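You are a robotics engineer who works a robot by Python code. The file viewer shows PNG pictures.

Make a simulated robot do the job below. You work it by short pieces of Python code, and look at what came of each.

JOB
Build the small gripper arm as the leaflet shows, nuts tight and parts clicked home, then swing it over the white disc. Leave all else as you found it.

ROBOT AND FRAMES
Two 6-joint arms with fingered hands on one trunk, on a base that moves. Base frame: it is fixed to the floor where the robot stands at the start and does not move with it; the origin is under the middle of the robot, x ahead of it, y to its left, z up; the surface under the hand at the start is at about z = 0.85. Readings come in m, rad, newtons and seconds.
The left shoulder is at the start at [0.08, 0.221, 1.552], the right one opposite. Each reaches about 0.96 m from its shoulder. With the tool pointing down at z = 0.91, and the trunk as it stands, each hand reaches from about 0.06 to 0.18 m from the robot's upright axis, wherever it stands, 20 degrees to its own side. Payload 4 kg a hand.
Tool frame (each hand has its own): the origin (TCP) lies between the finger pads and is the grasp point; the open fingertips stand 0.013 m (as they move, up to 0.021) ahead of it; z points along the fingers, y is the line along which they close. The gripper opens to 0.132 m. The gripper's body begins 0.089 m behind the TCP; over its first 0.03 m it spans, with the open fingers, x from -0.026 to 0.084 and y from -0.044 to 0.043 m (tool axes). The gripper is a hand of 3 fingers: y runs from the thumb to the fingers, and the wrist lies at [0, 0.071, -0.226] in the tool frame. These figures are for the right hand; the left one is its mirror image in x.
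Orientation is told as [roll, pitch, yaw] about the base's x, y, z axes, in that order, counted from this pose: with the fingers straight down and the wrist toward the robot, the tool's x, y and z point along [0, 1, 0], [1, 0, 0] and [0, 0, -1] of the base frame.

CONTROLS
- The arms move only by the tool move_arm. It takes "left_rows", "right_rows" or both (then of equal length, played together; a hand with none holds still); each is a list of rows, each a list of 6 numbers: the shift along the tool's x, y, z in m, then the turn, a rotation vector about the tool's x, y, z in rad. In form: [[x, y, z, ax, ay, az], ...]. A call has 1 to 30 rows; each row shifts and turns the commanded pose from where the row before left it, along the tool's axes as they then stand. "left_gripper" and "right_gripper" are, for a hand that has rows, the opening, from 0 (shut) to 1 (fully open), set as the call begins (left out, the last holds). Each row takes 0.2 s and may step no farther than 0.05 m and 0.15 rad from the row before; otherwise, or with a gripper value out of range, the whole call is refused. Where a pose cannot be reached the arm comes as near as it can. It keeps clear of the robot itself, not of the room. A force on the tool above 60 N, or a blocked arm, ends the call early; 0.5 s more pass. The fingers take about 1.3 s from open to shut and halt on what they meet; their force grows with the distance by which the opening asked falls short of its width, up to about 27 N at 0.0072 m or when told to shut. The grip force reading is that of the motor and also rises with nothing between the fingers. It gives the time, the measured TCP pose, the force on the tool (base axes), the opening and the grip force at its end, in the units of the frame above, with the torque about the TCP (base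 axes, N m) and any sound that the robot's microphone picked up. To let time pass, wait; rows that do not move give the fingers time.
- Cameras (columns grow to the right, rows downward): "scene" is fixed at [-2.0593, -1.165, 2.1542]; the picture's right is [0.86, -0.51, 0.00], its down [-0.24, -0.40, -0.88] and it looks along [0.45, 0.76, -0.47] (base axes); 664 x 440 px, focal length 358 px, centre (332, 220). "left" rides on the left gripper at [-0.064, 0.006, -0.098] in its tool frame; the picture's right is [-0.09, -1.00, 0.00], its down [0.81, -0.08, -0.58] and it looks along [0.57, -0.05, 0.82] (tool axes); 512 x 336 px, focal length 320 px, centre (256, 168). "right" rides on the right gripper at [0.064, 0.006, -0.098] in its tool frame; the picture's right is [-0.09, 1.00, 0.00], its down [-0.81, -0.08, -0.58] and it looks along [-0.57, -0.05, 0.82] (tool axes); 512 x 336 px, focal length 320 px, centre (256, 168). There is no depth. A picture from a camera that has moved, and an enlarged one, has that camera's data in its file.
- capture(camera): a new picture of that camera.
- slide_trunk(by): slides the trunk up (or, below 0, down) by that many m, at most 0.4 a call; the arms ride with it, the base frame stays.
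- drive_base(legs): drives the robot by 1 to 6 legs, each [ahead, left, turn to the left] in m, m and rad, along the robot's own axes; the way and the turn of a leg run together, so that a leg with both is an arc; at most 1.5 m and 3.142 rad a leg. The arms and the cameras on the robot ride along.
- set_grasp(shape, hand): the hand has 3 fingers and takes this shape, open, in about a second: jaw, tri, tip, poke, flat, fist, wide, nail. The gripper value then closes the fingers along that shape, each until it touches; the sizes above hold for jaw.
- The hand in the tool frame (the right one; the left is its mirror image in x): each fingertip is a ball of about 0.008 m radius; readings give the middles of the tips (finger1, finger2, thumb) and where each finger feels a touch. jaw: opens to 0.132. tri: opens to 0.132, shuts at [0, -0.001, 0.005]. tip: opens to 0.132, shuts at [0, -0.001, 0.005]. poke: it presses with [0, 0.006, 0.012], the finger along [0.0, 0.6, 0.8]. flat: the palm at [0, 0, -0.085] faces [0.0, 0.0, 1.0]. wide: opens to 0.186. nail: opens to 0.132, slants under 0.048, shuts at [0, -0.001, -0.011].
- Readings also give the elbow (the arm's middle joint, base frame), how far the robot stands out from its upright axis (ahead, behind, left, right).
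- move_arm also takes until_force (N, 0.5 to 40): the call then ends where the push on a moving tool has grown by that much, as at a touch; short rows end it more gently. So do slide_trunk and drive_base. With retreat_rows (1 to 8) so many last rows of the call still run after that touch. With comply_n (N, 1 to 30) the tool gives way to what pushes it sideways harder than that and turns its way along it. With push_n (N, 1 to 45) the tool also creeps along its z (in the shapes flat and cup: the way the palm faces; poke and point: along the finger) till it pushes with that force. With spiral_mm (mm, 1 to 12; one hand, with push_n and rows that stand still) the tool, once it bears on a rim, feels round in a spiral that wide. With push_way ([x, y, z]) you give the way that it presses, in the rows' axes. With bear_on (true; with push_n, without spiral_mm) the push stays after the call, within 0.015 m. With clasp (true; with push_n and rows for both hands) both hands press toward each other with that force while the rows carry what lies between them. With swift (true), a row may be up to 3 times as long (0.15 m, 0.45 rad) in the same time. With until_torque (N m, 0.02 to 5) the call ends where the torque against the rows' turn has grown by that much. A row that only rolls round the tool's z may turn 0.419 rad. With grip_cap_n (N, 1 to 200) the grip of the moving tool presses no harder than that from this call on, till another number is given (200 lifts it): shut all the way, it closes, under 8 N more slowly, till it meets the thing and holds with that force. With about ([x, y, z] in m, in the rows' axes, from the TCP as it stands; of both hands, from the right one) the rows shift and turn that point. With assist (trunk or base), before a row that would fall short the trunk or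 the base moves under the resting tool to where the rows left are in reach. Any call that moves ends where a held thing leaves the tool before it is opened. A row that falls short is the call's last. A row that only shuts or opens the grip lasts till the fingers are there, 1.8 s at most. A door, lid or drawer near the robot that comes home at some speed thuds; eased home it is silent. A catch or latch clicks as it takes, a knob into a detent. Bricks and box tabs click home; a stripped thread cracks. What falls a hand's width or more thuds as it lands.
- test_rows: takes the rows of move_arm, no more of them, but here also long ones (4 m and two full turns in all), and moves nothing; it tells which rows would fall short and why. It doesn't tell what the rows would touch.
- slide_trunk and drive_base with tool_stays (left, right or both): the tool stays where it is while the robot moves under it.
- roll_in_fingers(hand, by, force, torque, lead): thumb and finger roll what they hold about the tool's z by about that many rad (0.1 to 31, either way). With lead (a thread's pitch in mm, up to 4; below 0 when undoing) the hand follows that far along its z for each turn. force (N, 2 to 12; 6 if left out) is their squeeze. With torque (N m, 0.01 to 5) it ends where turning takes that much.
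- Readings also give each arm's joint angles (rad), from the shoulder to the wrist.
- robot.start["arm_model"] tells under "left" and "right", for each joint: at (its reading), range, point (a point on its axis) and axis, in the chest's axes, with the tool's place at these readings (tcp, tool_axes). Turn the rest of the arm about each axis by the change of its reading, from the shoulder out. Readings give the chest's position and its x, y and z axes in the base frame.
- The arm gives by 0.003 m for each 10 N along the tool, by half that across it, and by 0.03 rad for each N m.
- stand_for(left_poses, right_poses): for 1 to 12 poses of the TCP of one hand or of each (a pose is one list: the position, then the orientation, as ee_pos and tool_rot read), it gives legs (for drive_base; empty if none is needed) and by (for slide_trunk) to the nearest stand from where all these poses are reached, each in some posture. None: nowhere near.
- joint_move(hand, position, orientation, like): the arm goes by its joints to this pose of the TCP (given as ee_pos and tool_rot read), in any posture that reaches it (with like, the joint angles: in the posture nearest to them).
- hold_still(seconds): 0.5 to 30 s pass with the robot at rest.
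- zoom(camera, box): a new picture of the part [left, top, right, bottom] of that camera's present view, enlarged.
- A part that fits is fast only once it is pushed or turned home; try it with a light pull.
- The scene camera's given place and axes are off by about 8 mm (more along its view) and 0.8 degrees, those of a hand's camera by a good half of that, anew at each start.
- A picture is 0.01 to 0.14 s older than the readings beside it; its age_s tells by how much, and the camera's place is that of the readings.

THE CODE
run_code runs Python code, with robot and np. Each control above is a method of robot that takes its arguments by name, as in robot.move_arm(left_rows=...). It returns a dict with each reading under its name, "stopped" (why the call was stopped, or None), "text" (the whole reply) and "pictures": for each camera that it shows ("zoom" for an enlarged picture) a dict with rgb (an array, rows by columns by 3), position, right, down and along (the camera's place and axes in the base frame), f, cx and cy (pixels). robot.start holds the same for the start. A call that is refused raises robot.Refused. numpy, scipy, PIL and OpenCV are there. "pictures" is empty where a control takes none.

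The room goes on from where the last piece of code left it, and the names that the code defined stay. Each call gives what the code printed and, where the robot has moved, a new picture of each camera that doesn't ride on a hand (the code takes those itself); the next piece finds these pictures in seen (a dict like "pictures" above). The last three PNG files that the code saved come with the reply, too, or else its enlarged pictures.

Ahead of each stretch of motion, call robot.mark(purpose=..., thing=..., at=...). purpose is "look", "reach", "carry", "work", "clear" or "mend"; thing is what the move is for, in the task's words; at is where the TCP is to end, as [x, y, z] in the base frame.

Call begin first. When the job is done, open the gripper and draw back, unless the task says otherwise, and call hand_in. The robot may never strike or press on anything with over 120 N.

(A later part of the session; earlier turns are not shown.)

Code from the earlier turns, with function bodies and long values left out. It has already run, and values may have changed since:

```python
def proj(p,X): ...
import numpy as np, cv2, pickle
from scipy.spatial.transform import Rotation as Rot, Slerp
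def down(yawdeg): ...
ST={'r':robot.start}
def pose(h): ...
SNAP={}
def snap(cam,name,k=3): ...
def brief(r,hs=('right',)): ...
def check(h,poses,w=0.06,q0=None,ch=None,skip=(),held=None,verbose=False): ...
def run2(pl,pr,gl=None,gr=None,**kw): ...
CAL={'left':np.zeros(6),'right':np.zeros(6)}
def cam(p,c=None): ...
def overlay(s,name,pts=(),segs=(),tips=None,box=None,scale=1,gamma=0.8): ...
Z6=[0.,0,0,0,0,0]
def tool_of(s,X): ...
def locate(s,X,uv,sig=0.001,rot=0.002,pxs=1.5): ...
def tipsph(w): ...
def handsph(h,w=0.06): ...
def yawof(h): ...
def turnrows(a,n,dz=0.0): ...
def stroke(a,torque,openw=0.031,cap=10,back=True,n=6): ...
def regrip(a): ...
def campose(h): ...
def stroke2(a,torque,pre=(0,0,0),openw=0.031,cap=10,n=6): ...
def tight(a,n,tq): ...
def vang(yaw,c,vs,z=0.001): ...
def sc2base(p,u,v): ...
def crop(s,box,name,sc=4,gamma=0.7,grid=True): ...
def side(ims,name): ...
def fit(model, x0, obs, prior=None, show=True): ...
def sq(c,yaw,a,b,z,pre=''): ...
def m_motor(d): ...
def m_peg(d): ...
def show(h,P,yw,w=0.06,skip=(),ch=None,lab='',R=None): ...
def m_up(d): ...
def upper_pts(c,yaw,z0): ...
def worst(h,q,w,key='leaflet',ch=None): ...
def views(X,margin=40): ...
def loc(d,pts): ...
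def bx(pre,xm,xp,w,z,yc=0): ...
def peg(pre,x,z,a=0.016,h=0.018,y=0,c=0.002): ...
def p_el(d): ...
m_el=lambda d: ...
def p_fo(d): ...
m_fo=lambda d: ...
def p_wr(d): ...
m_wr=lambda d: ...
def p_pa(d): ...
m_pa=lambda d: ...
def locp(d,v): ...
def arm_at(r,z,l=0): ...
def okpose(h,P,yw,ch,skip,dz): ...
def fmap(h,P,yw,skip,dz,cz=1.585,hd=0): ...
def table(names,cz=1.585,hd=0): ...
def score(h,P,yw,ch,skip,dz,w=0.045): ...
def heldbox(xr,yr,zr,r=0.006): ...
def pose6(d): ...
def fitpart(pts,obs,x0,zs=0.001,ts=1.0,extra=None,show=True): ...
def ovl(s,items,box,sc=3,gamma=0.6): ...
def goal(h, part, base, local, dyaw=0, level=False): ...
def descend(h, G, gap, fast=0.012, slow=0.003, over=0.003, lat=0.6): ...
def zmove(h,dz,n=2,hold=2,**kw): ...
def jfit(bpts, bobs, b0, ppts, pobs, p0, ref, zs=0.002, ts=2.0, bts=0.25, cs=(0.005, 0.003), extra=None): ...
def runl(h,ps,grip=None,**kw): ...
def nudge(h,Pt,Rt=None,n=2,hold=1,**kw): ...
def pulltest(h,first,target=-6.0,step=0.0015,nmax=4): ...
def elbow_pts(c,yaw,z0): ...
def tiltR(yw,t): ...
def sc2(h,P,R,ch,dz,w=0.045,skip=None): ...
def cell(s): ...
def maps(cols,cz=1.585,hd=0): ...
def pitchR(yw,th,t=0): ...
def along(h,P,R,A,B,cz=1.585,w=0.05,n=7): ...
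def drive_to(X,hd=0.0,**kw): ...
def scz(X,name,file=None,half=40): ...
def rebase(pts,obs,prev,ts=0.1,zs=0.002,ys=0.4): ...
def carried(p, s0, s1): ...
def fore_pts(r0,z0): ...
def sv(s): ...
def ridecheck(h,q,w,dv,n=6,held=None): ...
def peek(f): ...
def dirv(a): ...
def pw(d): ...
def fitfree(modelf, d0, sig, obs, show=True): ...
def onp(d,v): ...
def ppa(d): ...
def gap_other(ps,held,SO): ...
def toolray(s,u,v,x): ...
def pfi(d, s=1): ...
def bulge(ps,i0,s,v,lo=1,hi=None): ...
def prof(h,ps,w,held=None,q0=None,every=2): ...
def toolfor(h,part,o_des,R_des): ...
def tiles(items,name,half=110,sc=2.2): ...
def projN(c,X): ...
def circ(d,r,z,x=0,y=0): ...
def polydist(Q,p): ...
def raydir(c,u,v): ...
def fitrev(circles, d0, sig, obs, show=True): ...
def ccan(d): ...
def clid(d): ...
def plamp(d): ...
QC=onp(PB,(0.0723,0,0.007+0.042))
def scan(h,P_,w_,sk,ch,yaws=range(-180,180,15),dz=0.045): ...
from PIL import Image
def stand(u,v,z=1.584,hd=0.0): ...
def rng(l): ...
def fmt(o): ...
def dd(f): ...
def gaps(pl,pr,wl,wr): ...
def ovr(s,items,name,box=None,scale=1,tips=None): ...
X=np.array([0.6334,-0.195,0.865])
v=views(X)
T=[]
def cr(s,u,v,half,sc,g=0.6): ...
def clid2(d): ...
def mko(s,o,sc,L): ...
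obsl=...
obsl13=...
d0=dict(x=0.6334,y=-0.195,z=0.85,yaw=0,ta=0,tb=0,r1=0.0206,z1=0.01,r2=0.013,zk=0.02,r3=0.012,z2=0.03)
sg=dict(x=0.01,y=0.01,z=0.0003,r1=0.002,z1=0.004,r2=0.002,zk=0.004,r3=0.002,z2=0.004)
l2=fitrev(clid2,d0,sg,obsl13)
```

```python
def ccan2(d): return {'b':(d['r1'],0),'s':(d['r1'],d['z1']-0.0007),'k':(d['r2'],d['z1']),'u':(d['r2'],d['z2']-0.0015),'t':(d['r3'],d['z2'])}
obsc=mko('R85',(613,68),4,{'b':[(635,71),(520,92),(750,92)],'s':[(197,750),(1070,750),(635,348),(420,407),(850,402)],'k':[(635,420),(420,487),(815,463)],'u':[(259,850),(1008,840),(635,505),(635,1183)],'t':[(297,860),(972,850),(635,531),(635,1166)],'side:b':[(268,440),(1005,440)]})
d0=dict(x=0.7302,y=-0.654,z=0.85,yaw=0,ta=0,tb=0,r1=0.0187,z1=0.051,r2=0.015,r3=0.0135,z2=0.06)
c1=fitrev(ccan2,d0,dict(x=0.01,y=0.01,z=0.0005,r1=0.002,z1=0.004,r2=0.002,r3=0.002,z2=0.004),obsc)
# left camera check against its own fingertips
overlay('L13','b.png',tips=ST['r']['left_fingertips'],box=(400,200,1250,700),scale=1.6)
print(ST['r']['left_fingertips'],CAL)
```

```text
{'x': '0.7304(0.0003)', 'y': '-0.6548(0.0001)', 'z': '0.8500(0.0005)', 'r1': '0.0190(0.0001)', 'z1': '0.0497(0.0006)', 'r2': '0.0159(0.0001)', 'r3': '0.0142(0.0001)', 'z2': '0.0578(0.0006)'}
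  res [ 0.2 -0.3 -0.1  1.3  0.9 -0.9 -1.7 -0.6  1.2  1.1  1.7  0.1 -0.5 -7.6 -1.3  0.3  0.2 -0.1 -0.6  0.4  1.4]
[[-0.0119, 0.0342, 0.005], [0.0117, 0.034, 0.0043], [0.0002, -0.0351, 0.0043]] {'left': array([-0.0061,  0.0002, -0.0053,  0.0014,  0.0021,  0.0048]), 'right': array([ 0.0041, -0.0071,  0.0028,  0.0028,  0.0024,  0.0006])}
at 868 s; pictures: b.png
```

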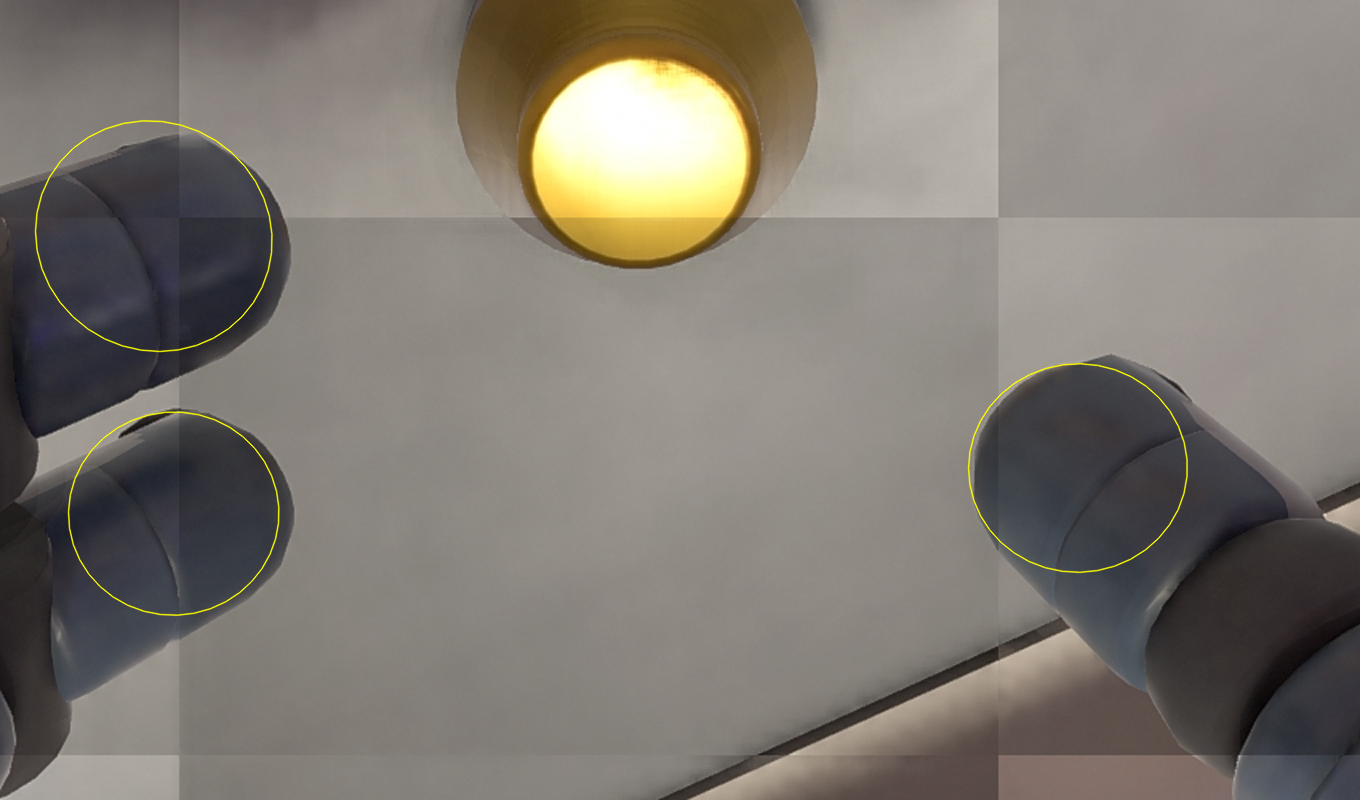

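```python
GC=(np.array([0.7304,-0.6548,0.894])-0.0012*dirv(92),down(92)); GL=(np.array([0.6327,-0.1941,0.879])-0.0015*dirv(40),down(40))
def desc(h,G,n=6,lat=0.55):
    P,R=pose(h); sl=Slerp([0,1],Rot.from_matrix([R,G[1]])); ps=[]
    for i in range(1,n+1):
        t=i/n; t=t*t*(3-2*t)*0.6+0.4*t; s=min(1,t/lat)
        ps.append((np.r_[P[:2]+(G[0][:2]-P[:2])*s,P[2]+(G[0][2]-P[2])*t],sl(s).as_matrix()))
    return ps
pl=desc('left',GL); pr=desc('right',GC)
check('left',pl,w=0.052,skip=('lid',)); check('right',pr,w=0.064,skip=('can',))
r=run2(pl,pr)
print(GL[0],GC[0])
snap('right','R86'); snap('left','L14')
ovr('R86',[(ccan2,c1)],'a.png'); ovr('L14',[(clid2,l2)],'b.png')
```

```text
left: 6 rows, ikerr 0.0000, margin 0.59 @0, clear 0.034 leaflet @4, dq 0.07
right: 6 rows, ikerr 0.0000, margin 0.61 @5, clear 0.040 wall @0, dq 0.08
  > left joints allow a turn about the tool's z of: [0.175, -1.222]
  > right joints allow a turn about the tool's z of: [0.349, -0.524]
 t=869.6 left pos [0.6312, -0.197, 0.8793] rpy [-0.1 -0.1 40. ] F [0.1, 0.5, -0.2] M [-0.02, 0.02, -0.01] w 0.0519 gf 0.1
 t=869.6 right pos [0.7288, -0.6531, 0.8955] rpy [ 0.2  0.2 92. ] F [-0.1, -0.2, -0.1] M [0.01, 0.02, -0.05] w 0.064 gf 0.0
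[ 0.6316 -0.1951  0.879 ] [ 0.7304 -0.656   0.894 ]
at 870 s; pictures: scene, L14.png, a.png, b.png
```

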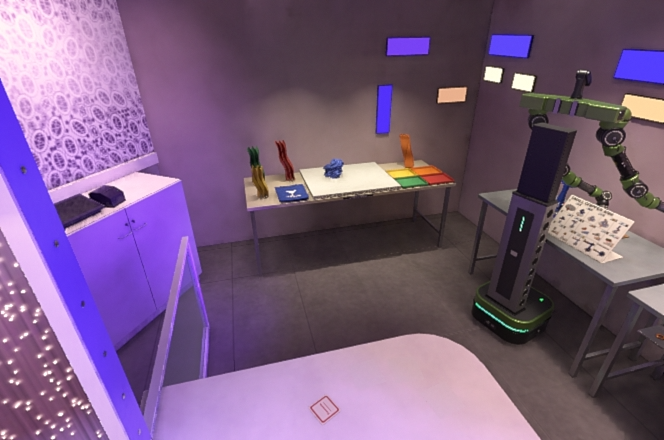

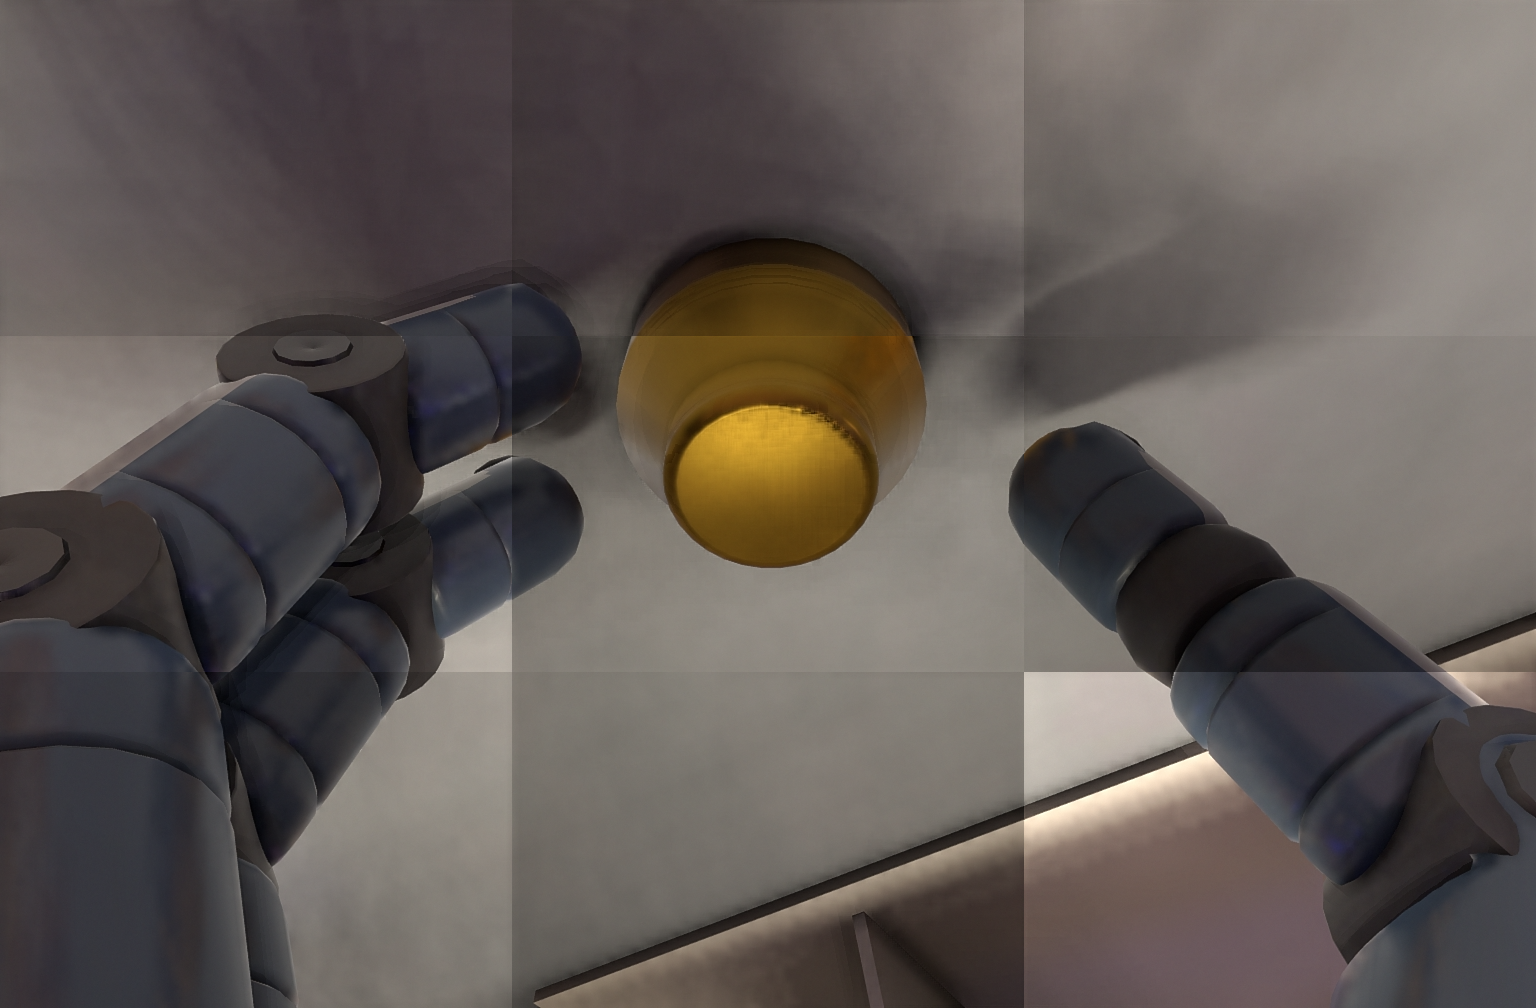

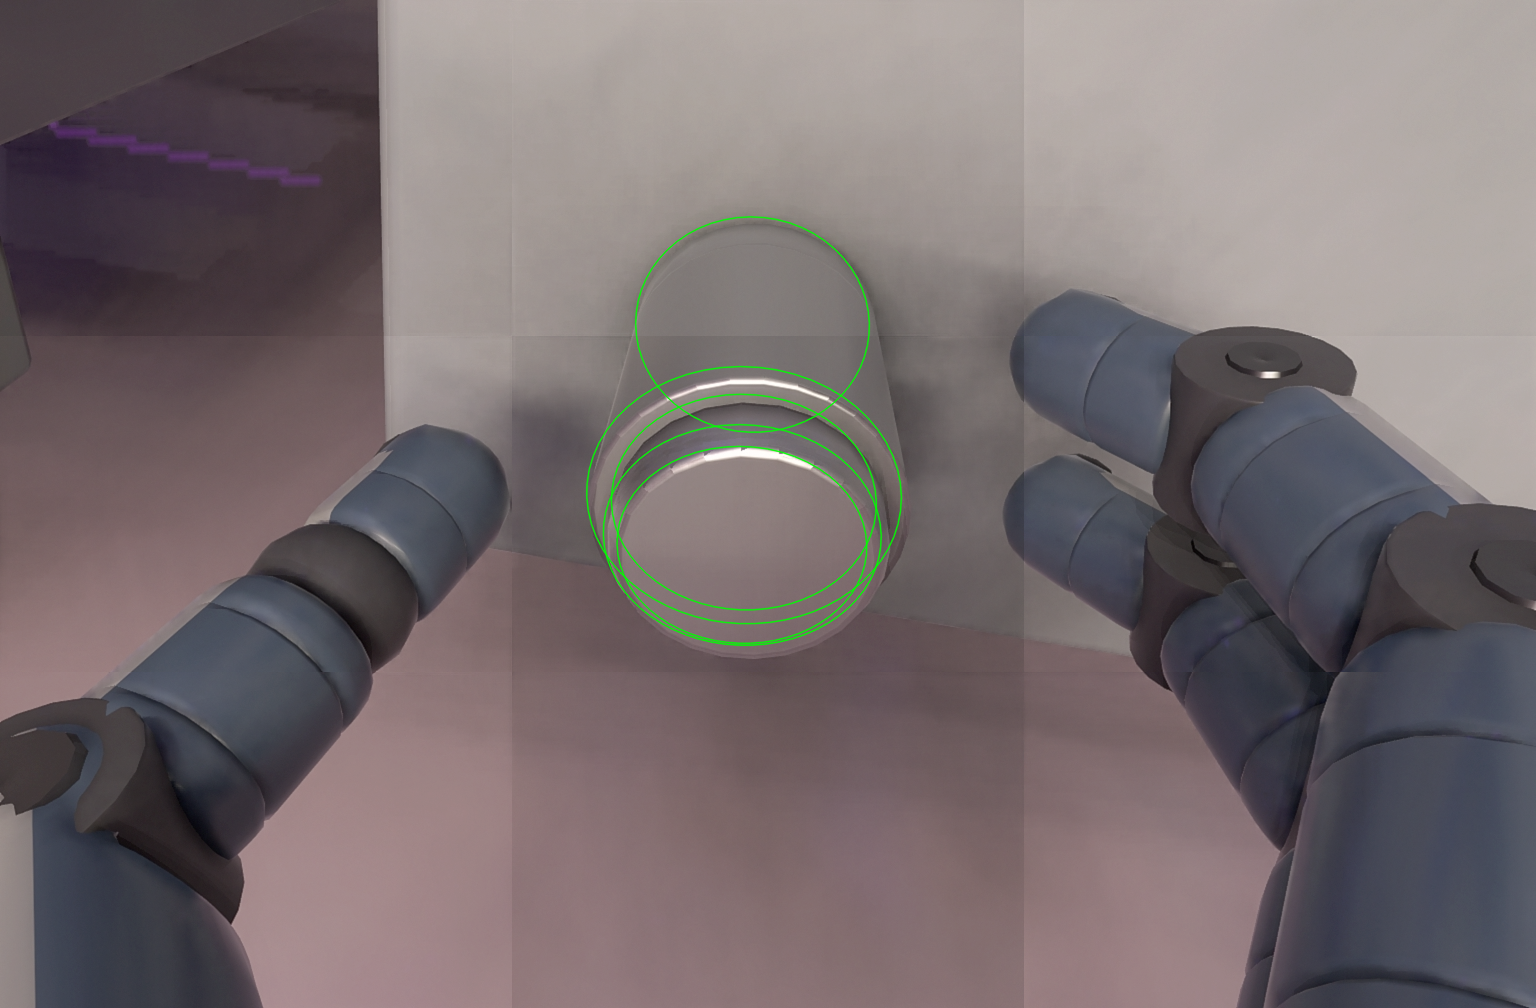

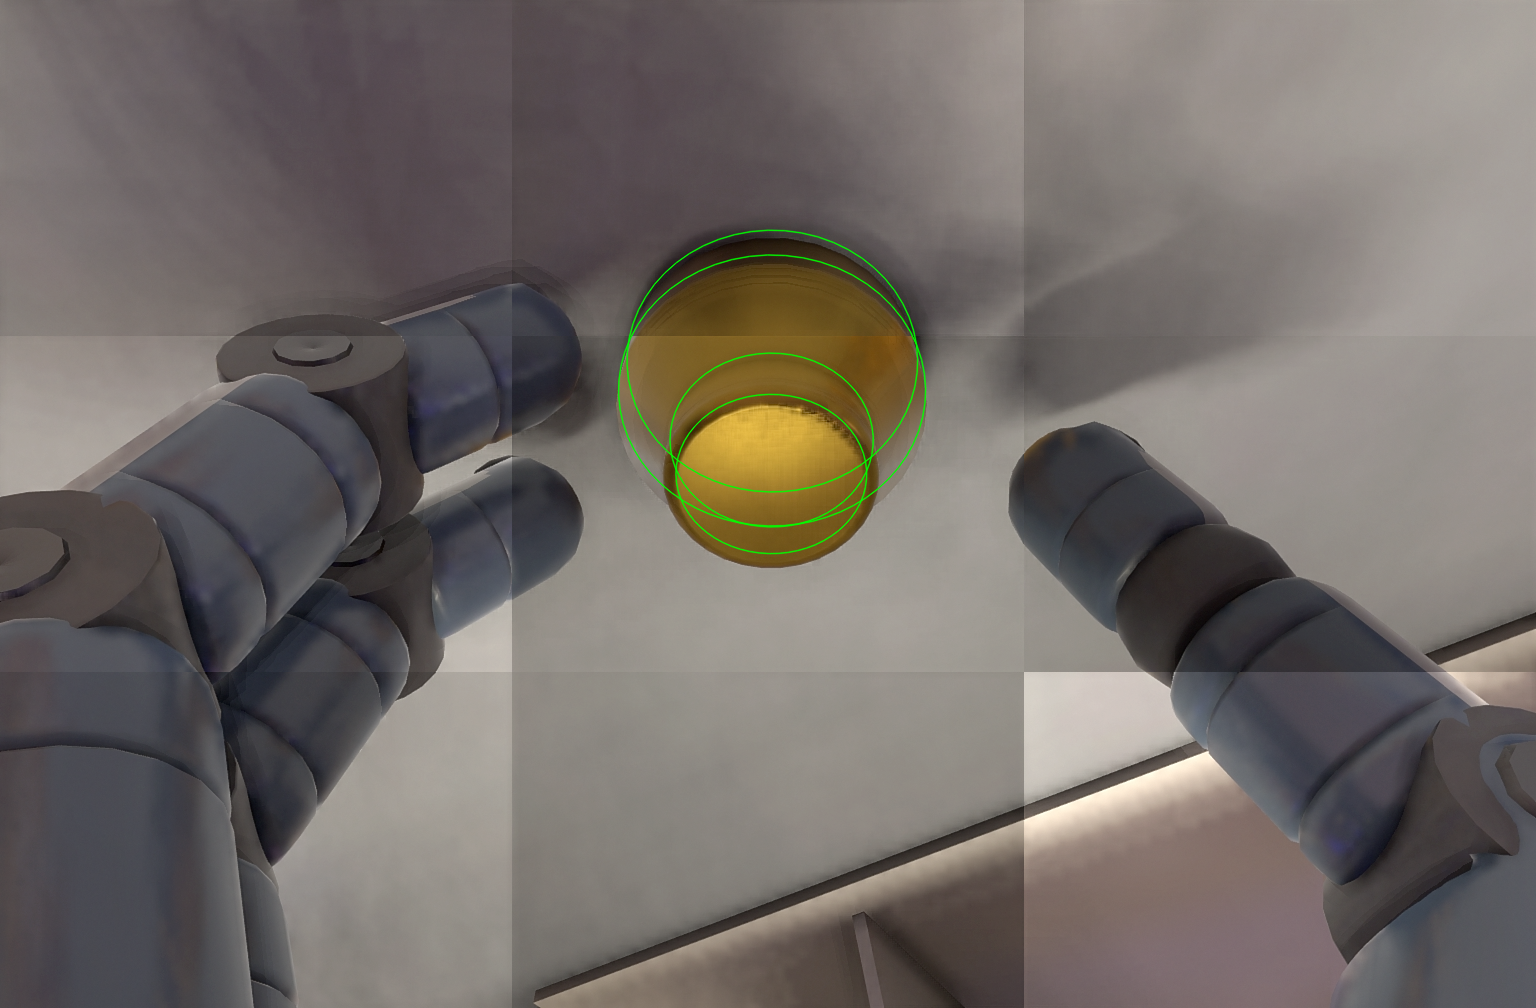

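```python
oc=mko('R86',(0,0),1,{'b':[(752,221)],'s':[(592,505),(907,510),(750,378)],'k':[(748,403)],'u':[(750,659)],'t':[(745,457)],'side:b':[(620,380),(886,380)]})
ol=mko('L14',(0,0),1,{'b':[(772,238)],'s':[(772,264),(617,402),(927,402)],'t':[(770,405),(675,487),(867,487),(771,565)],'side:k':[(664,470),(878,470)]})
c2=fitrev(ccan2,c1,dict(x=0.01,y=0.01,z=0.001),oc); l4=fitrev(clid2,l2,dict(x=0.01,y=0.01,z=0.001),ol)
for h,d,yc in (('right',c2,0.0012),('left',l4,0.0012)):
    P,R=pose(h); print(h,R.T@(np.array([d['x'],d['y'],d['z']])-P))
```

```text
{'x': '0.7307(0.0002)', 'y': '-0.6541(0.0001)', 'z': '0.8518(0.0004)'}
  res [ 1.5 -1.8 -1.4 -1.7  1.1  2.2  0.5  0.5  0.3]
{'x': '0.6321(0.0001)', 'y': '-0.1939(0.0001)', 'z': '0.8516(0.0003)'}
  res [ 0.3 -0.3  0.2  0.4  0.2 -0.1 -0.3  0.4  0.1  0.1]
right [-0.002  -0.0009  0.0437]
left [0.0018 0.0026 0.0277]
at 870 s; pictures: none, as the robot has not moved
```

```python
r=brief(robot.move_arm(right_rows=[[-0.002,-0.0021,0,0,0,0],Z6],left_rows=[[0.0018,0.0014,-0.0008,0,0,0],Z6],right_gripper=0.047/0.132,left_gripper=0.035/0.132),('left','right'))
ok=True
for h,d in (('right',c2),('left',l4)):
    P,R=pose(h); e=R.T@(np.array([d['x'],d['y'],d['z']])-P); print(h,e)
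    if abs(e[0])>0.0015 or abs(e[1]-0.0012)>0.0015: ok=False
if ok:
    r=brief(robot.move_arm(right_rows=[Z6],left_rows=[Z6],right_gripper=0,left_gripper=0),('left','right'))
    print(r['left_fingertips'],r['right_fingertips'])
    snap('right','R87'); snap('left','L15')
    ovr('R87',[(ccan2,c2)],'a.png',box=(400,100,1150,750),scale=1.4); ovr('L15',[(clid2,l4)],'b.png',box=(400,100,1150,750),scale=1.4)
```

```text
> left joints allow a turn about the tool's z of: [0.349, -1.222]
  > right joints allow a turn about the tool's z of: [0.349, -0.524]
 t=870.6 left pos [0.6314, -0.1946, 0.8802] rpy [ 0.  -0.1 40. ] F [0.4, -0.2, 0.7] M [0.01, 0.03, 0.01] w 0.0338 gf 0.0
 t=870.6 right pos [0.731, -0.6555, 0.8962] rpy [ 0.3  0.2 92. ] F [-0.3, 0.1, 0.2] M [0.0, -0.01, 0.03] w 0.0446 gf 0.1
right [0.     0.0016 0.0444]
left [0.     0.0009 0.0286]
  > left joints allow a turn about the tool's z of: [0.349, -1.222]
  > right joints allow a turn about the tool's z of: [0.349, -0.524]
 t=872.1 left pos [0.6302, -0.1937, 0.8815] rpy [ 0.  -0.2 40. ] F [0.6, 0.5, 2.2] M [0.06, -0.03, 0.03] w 0.017 gf 24.4
    {'left_mean force': [-0.08, 0.1, 0.74], 'left_touch': [[-0.0091, 0.0136, 0.0059], [0.0074, 0.0137, 0.0111], [-0.0007, -0.0091, 0.0041]]}
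 t=872.1 right pos [0.7308, -0.6554, 0.8962] rpy [ 0.2  0.2 92. ] F [-0.4, 0.1, 0.1] M [-0.03, 0.0, -0.02] w 0.0314 gf 19.7
    {'right_mean force': [-0.03, 0.18, 0.1], 'right_touch': [[0.0102, 0.0188, 0.0051], [-0.0081, 0.0179, 0.0044], [0.0001, -0.0163, 0.0037]]}
[[-0.0119, 0.0181, 0.0044], [0.0118, 0.0162, 0.0057], [-0.0001, -0.015, 0.0034]] [[0.0115, 0.0242, 0.0051], [-0.0119, 0.0221, 0.0042], [0.0008, -0.0233, 0.003]]
at 872 s; pictures: scene, L15.png, a.png, b.png
```

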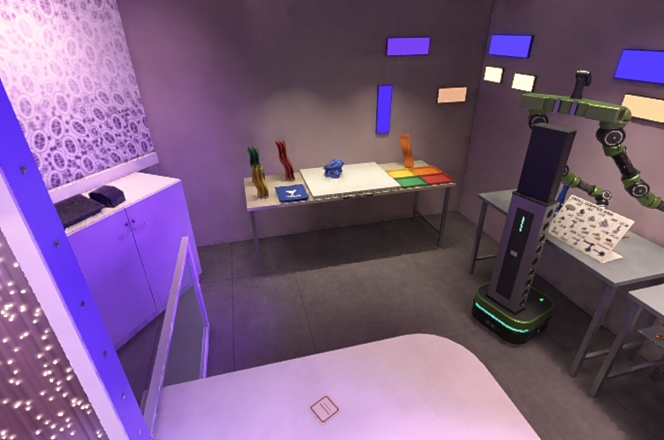

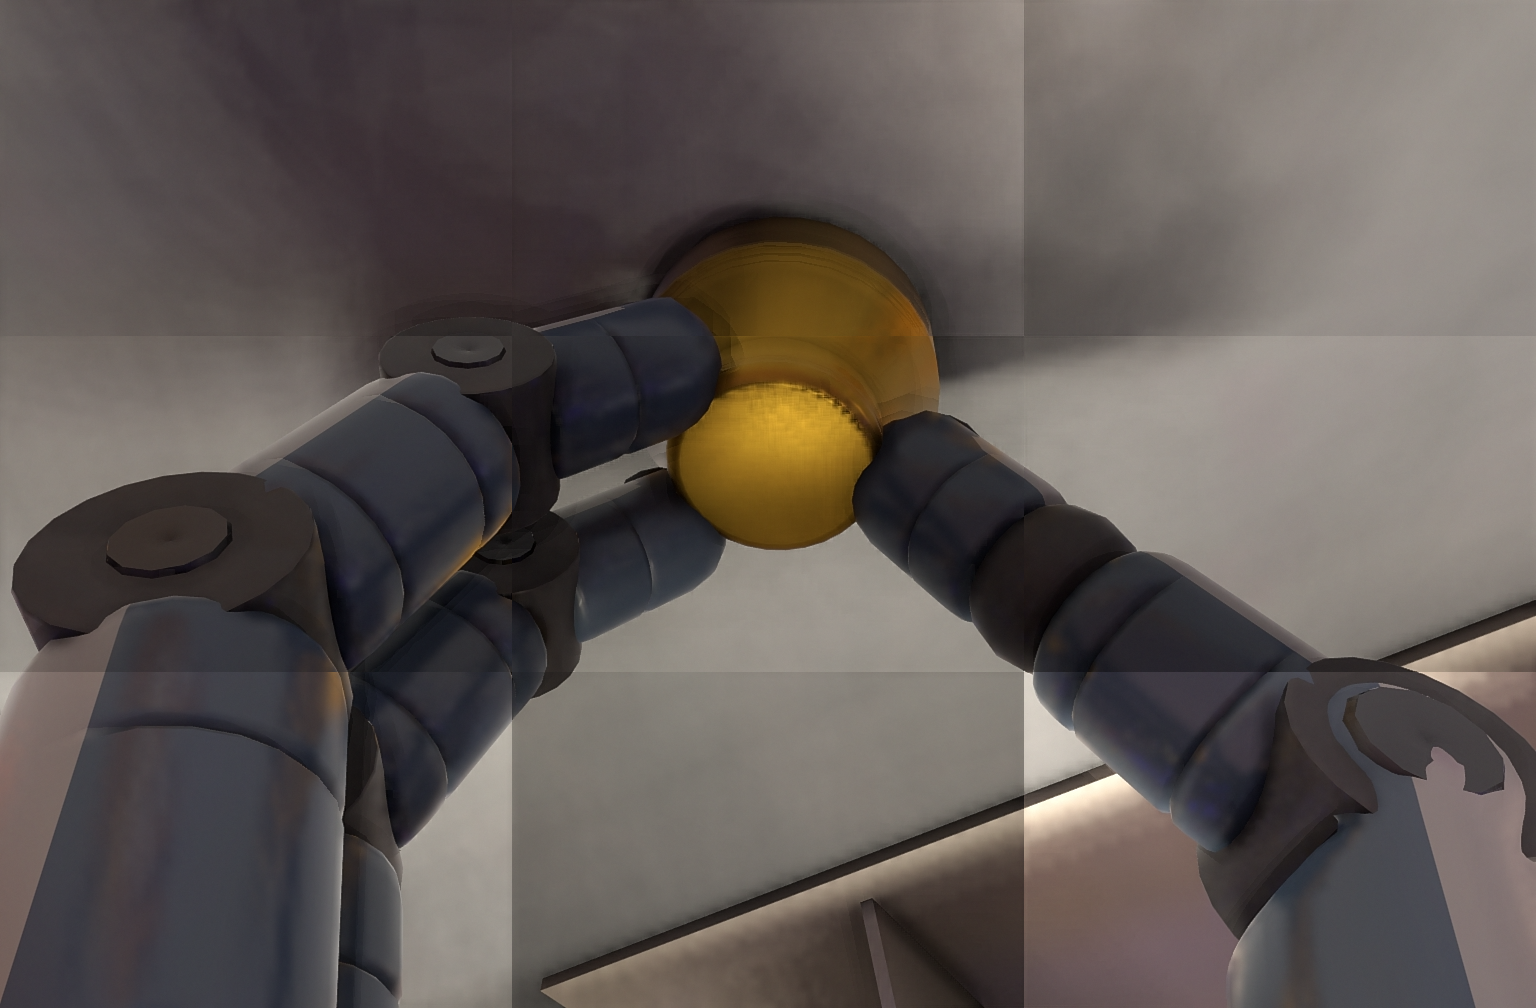

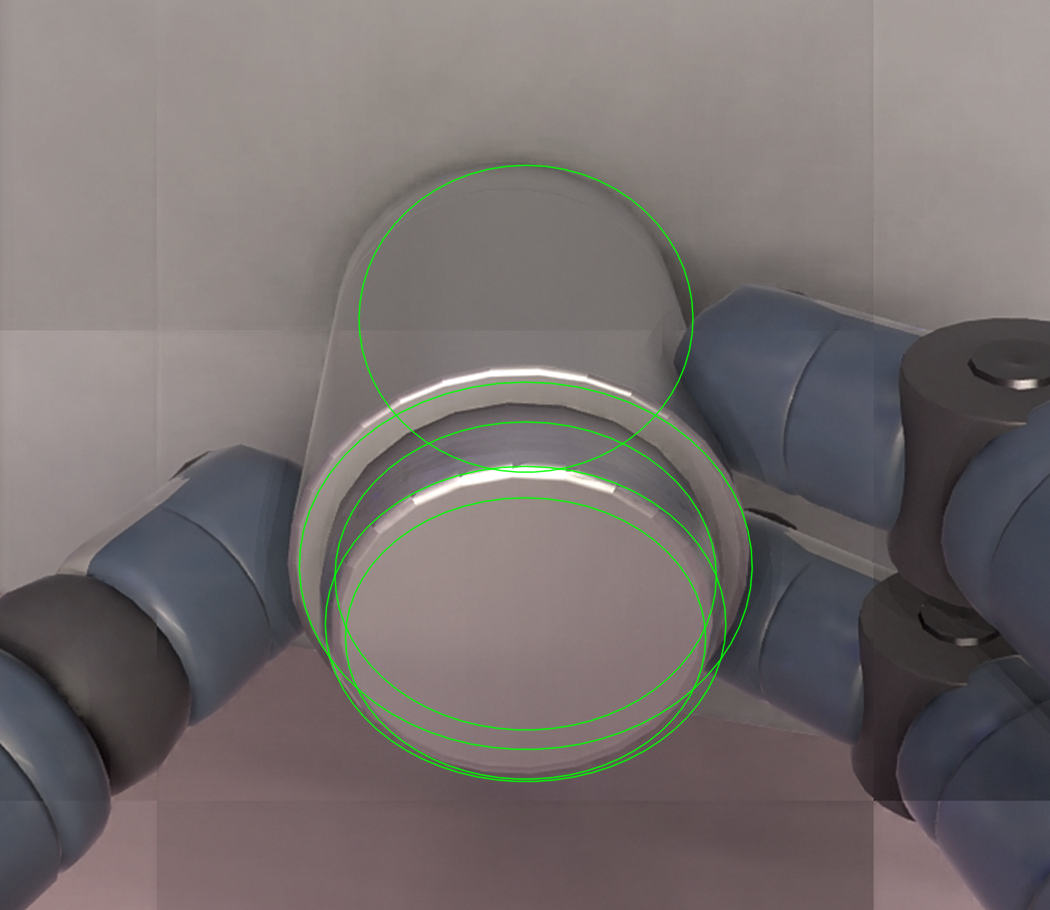

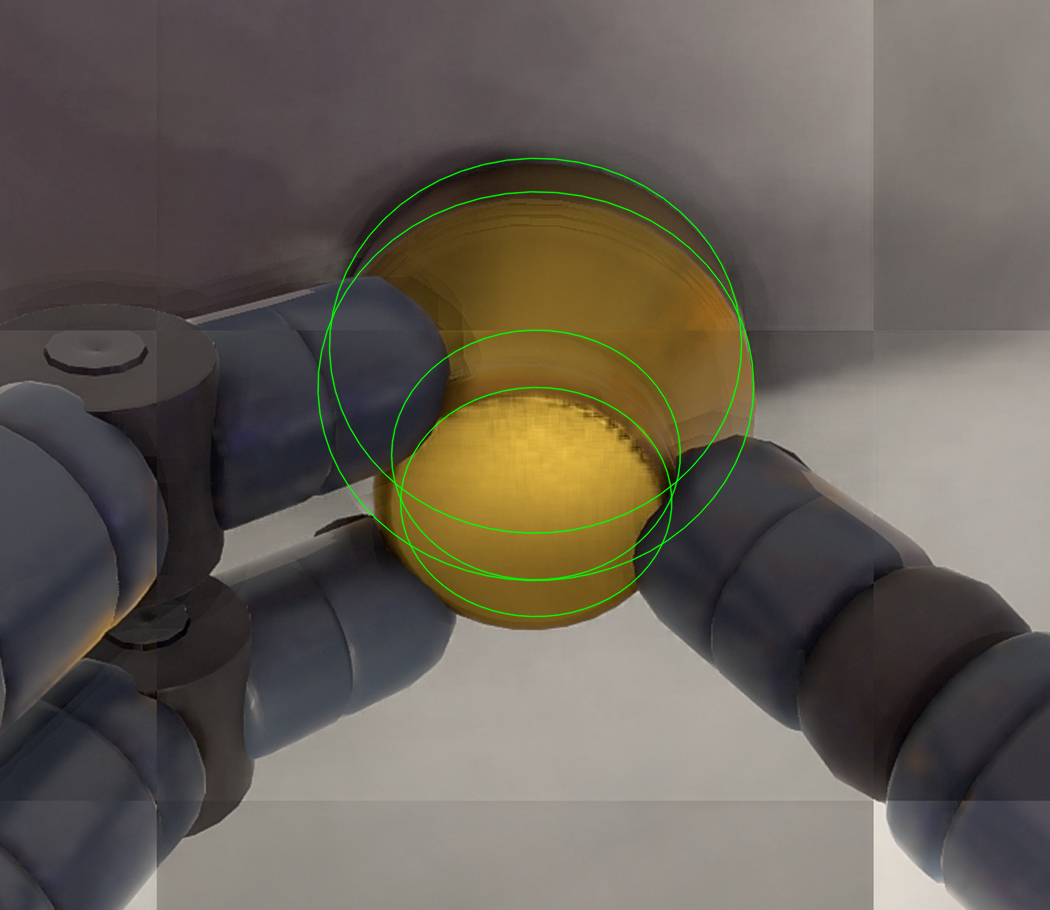

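```python
robot.mark(purpose='carry',thing='grey can and brass lid',at=[float(v) for v in QC])
up=[[0,0,-d,0,0,0] for d in (0.005,0.009,0.013,0.013)]
r=brief(robot.move_arm(right_rows=up,left_rows=up),('left','right'))
print(r['left_fingertips'],r['right_fingertips'])
snap('right','R88'); snap('left','L16')
Image.fromarray(cr('R88',770,430,260,2.4,0.7)).save('a.png'); Image.fromarray(cr('L16',780,390,220,2.8,0.55)).save('b.png')
```

```text
> left joints allow a turn about the tool's z of: [0.873, -1.222]
  > right joints allow a turn about the tool's z of: [0.698, -0.524]
 t=873.5 left pos [0.6307, -0.1955, 0.9213] rpy [ 0.  -0.1 40. ] F [0.5, -0.2, 0.0] M [0.0, 0.0, -0.01] w 0.0169 gf 27.1
    {'left_touch': [[-0.0094, 0.0147, 0.0052], [0.0071, 0.0123, 0.0088], [-0.0011, -0.0085, 0.004]]}
 t=873.5 right pos [0.7309, -0.657, 0.9358] rpy [ 0.2  0.2 92. ] F [-0.3, -0.8, -0.7] M [0.01, -0.02, 0.02] w 0.0313 gf 26.6
    {'right_touch': [[0.0096, 0.0185, 0.0046], [-0.0093, 0.0169, 0.0048], [-0.0002, -0.0167, 0.0035]]}
[[-0.0119, 0.0181, 0.0044], [0.0121, 0.0154, 0.0052], [0.0005, -0.0145, 0.0026]] [[0.0115, 0.0242, 0.0051], [-0.0119, 0.0221, 0.0042], [0.0001, -0.0219, 0.0027]]
at 874 s; pictures: scene, L16.png, a.png, b.png
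```

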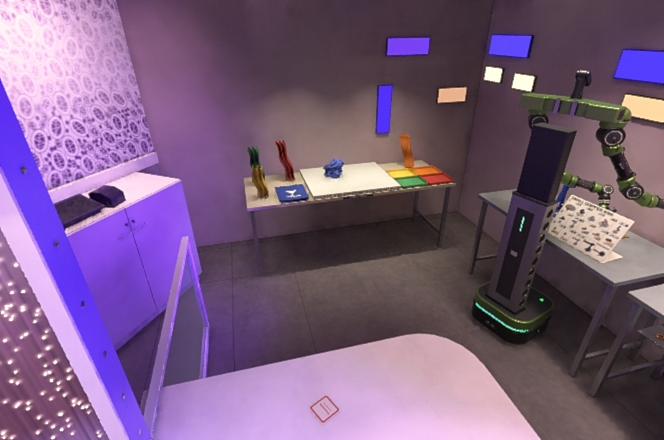

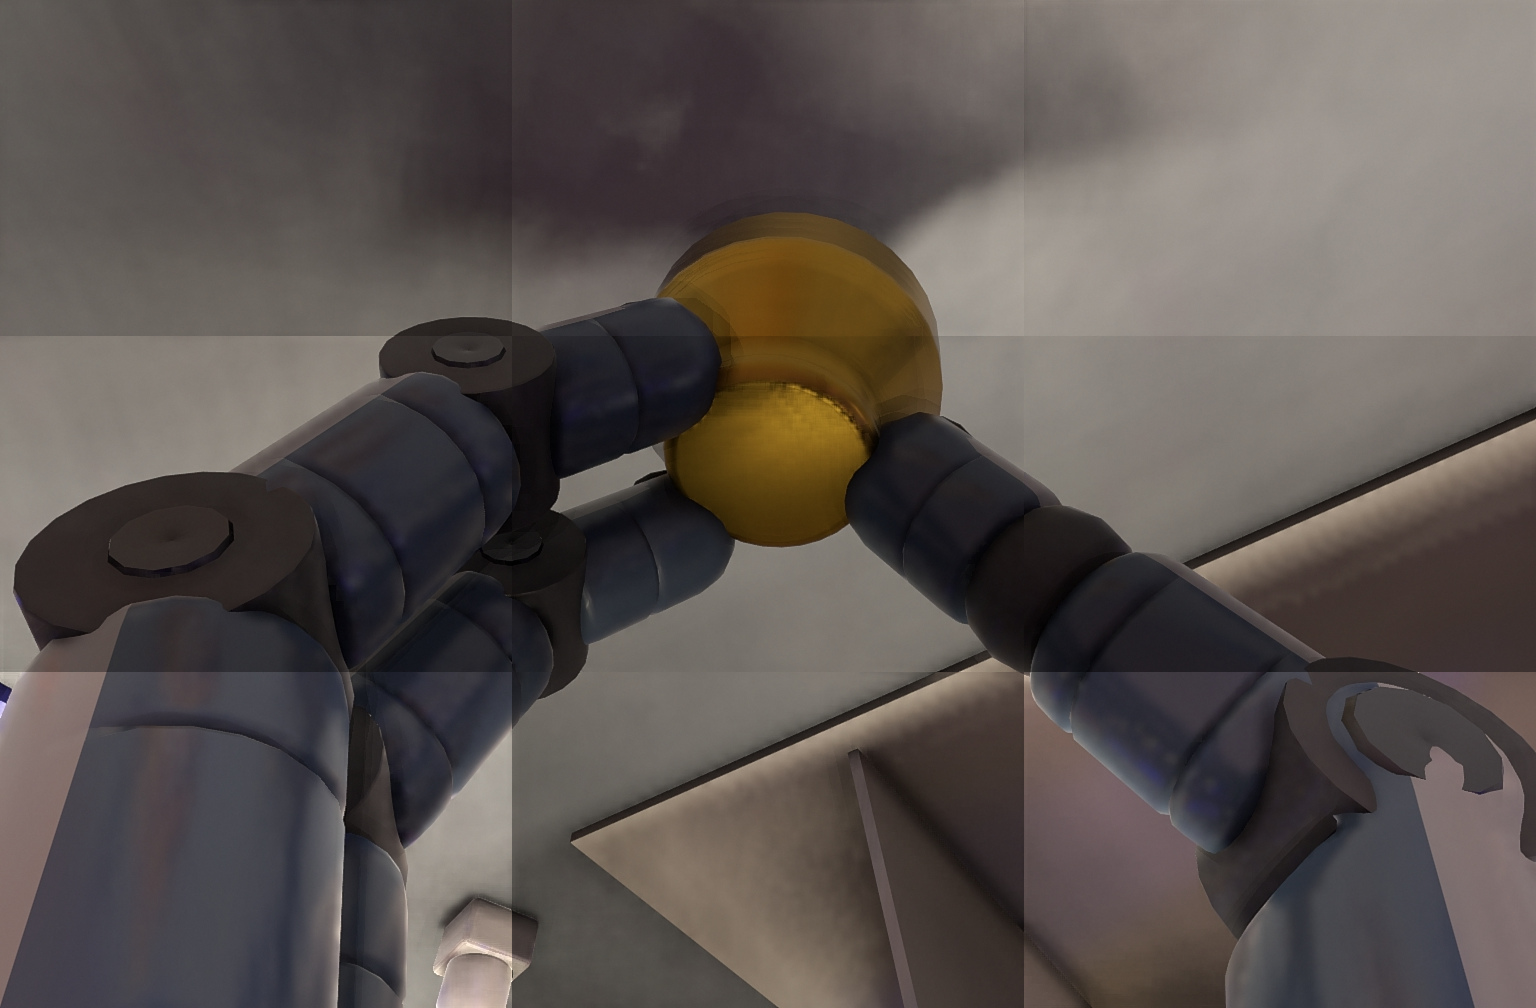

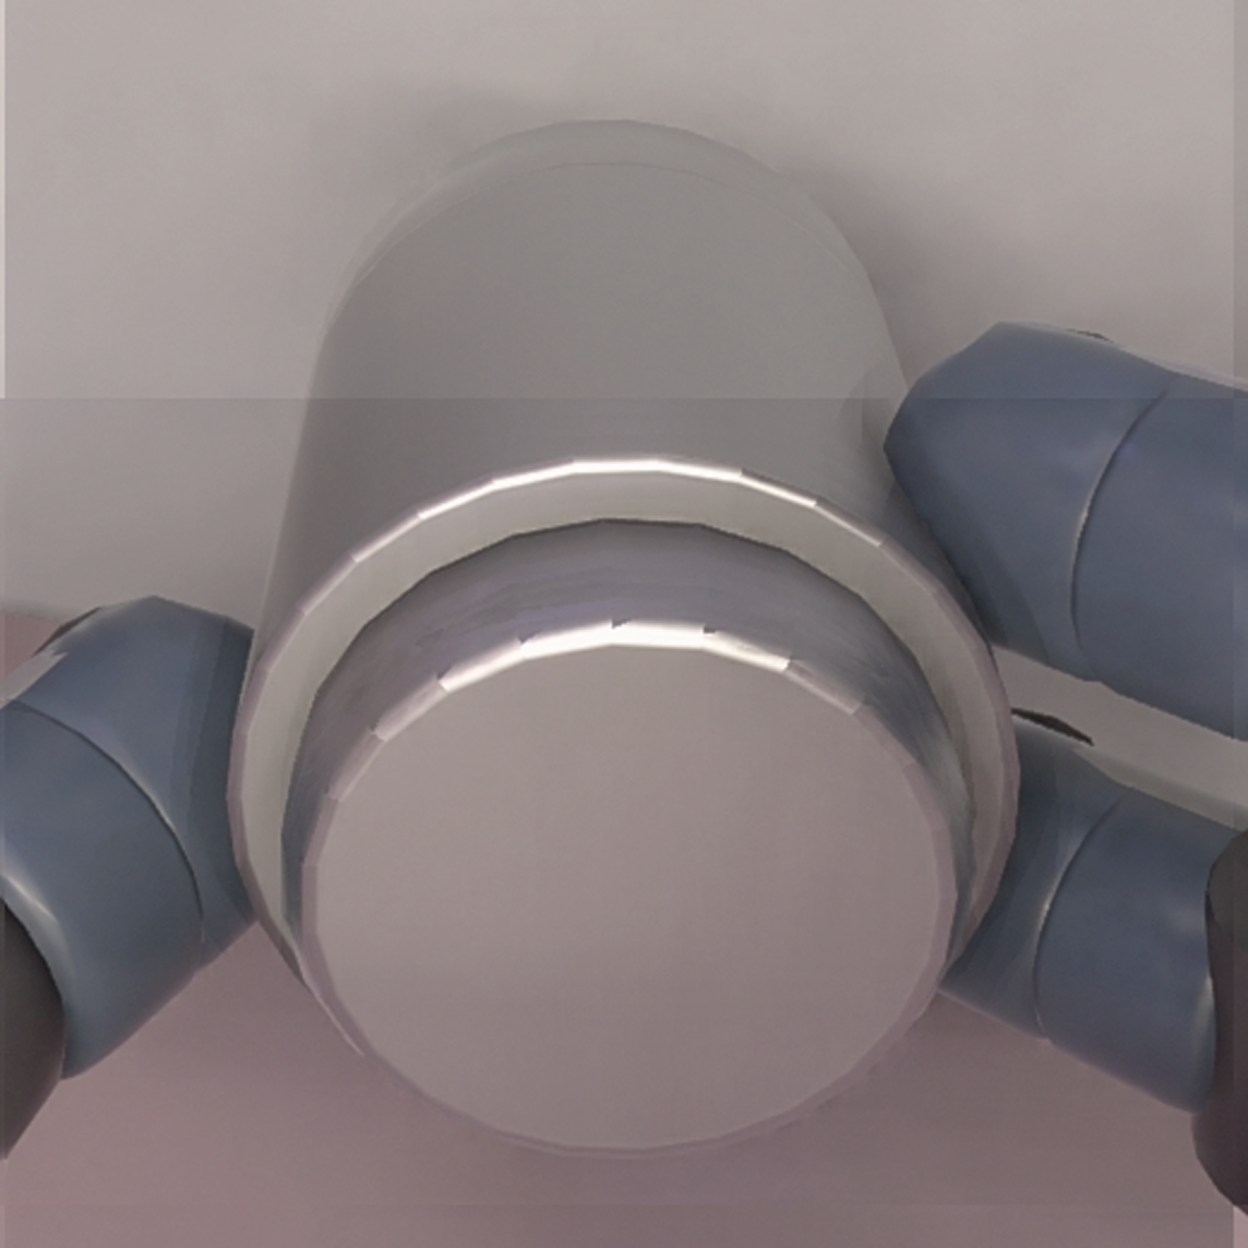

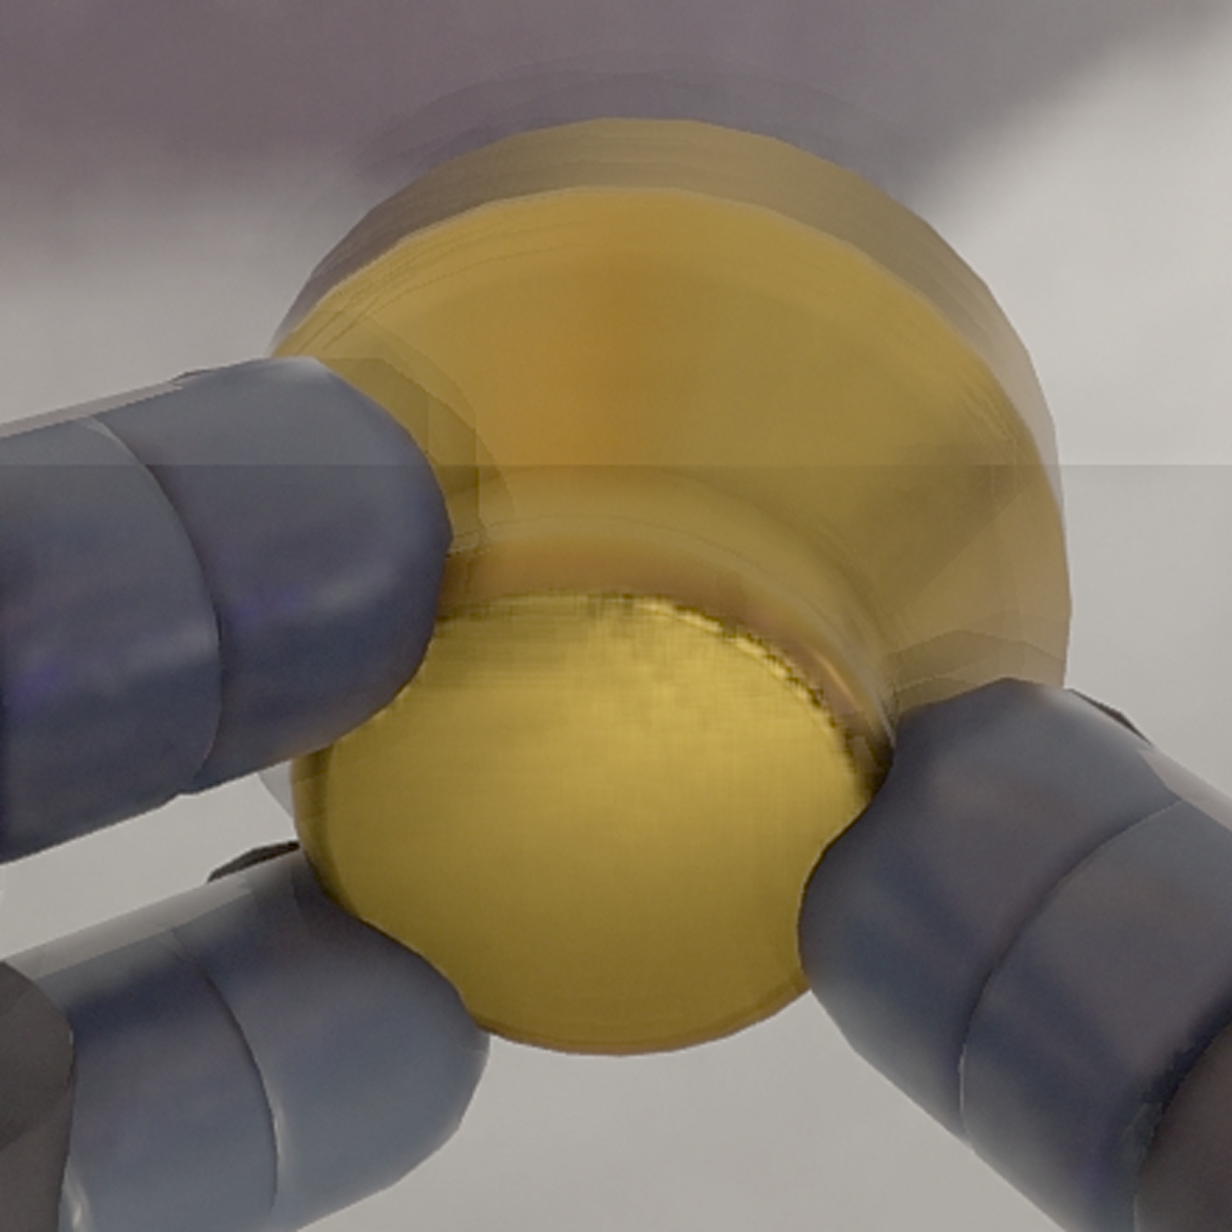

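```python
ol=mko('L16',(560,170),2.8,{'b':[(640,118),(450,158),(850,178),(1000,330),(330,252)],'s':[(635,187),(400,243),(850,240),(1070,605)],'t':[(590,593),(326,790),(800,675),(620,1043)],'side:k':[(293,780),(893,720)]})
l5=fitrev(clid2,dict(l4,z=0.89),dict(x=0.01,y=0.01,z=0.01,ta=10,tb=10),ol)
P,R=pose('left'); o,Rm=pose6(l5); print('lid in tool',R.T@(o-P),R.T@Rm[:,2])
for t in ST['r']['left_fingertips']+ST['r']['left_touch']:
    e=Rm.T@(P+R@np.array(t)-o); print('  r %.4f z %.4f'%(np.hypot(e[0],e[1]),e[2]))
oc=mko('R88',(510,170),2.4,{'b':[(605,120),(480,146),(740,152)],'s':[(228,790),(1020,775),(620,459),(420,511),(815,498)],'k':[(640,519),(430,574),(788,549)],'t':[(316,900),(940,890),(660,644),(630,1147)],'side:b':[(295,450),(275,550),(885,330)]})
c3=fitrev(ccan2,dict(c2,z=0.89),dict(x=0.01,y=0.01,z=0.01,ta=10,tb=10),oc)
P,R=pose('right'); o,Rm=pose6(c3); print('can in tool',R.T@(o-P),R.T@Rm[:,2])
ovr('L16',[(clid2,l5)],'b.png',box=(560,170,1000,610),scale=2.5); ovr('R88',[(ccan2,c3)],'a.png',box=(510,170,1030,690),scale=2)
```

```text
{'x': '0.6324(0.0002)', 'y': '-0.1954(0.0001)', 'z': '0.8929(0.0004)', 'ta': '-3.7550(0.3709)', 'tb': '2.3329(0.3351)'}
  res [ 0.9  0.2 -0.6 -2.6 -2.5  1.5 -0.1  3.2  1.2 -1.1  0.5  0.   0.1 -1.  -2.2]
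lid in tool [-0.001   0.0013  0.0284] [ 0.024   0.0752 -0.9969]
  r 0.0189 z 0.0250
  r 0.0175 z 0.0245
  r 0.0177 z 0.0246
  r 0.0147 z 0.0240
  r 0.0122 z 0.0206
  r 0.0116 z 0.0236
{'x': '0.7330(0.0001)', 'y': '-0.6573(0.0001)', 'z': '0.8913(0.0003)', 'ta': '-2.1009(0.1598)', 'tb': '-2.1287(0.1426)'}
  res [-0.3 -0.1 -0.3  1.5  2.6 -3.  -3.2 -2.6  1.   1.   2.5  0.4 -0.2  0.6 -1.7  0.7  0.2  0.6]
can in tool [-0.0022 -0.0002  0.0445] [ 0.0388  0.0339 -0.9987]
at 874 s; pictures: b.png, a.png
```

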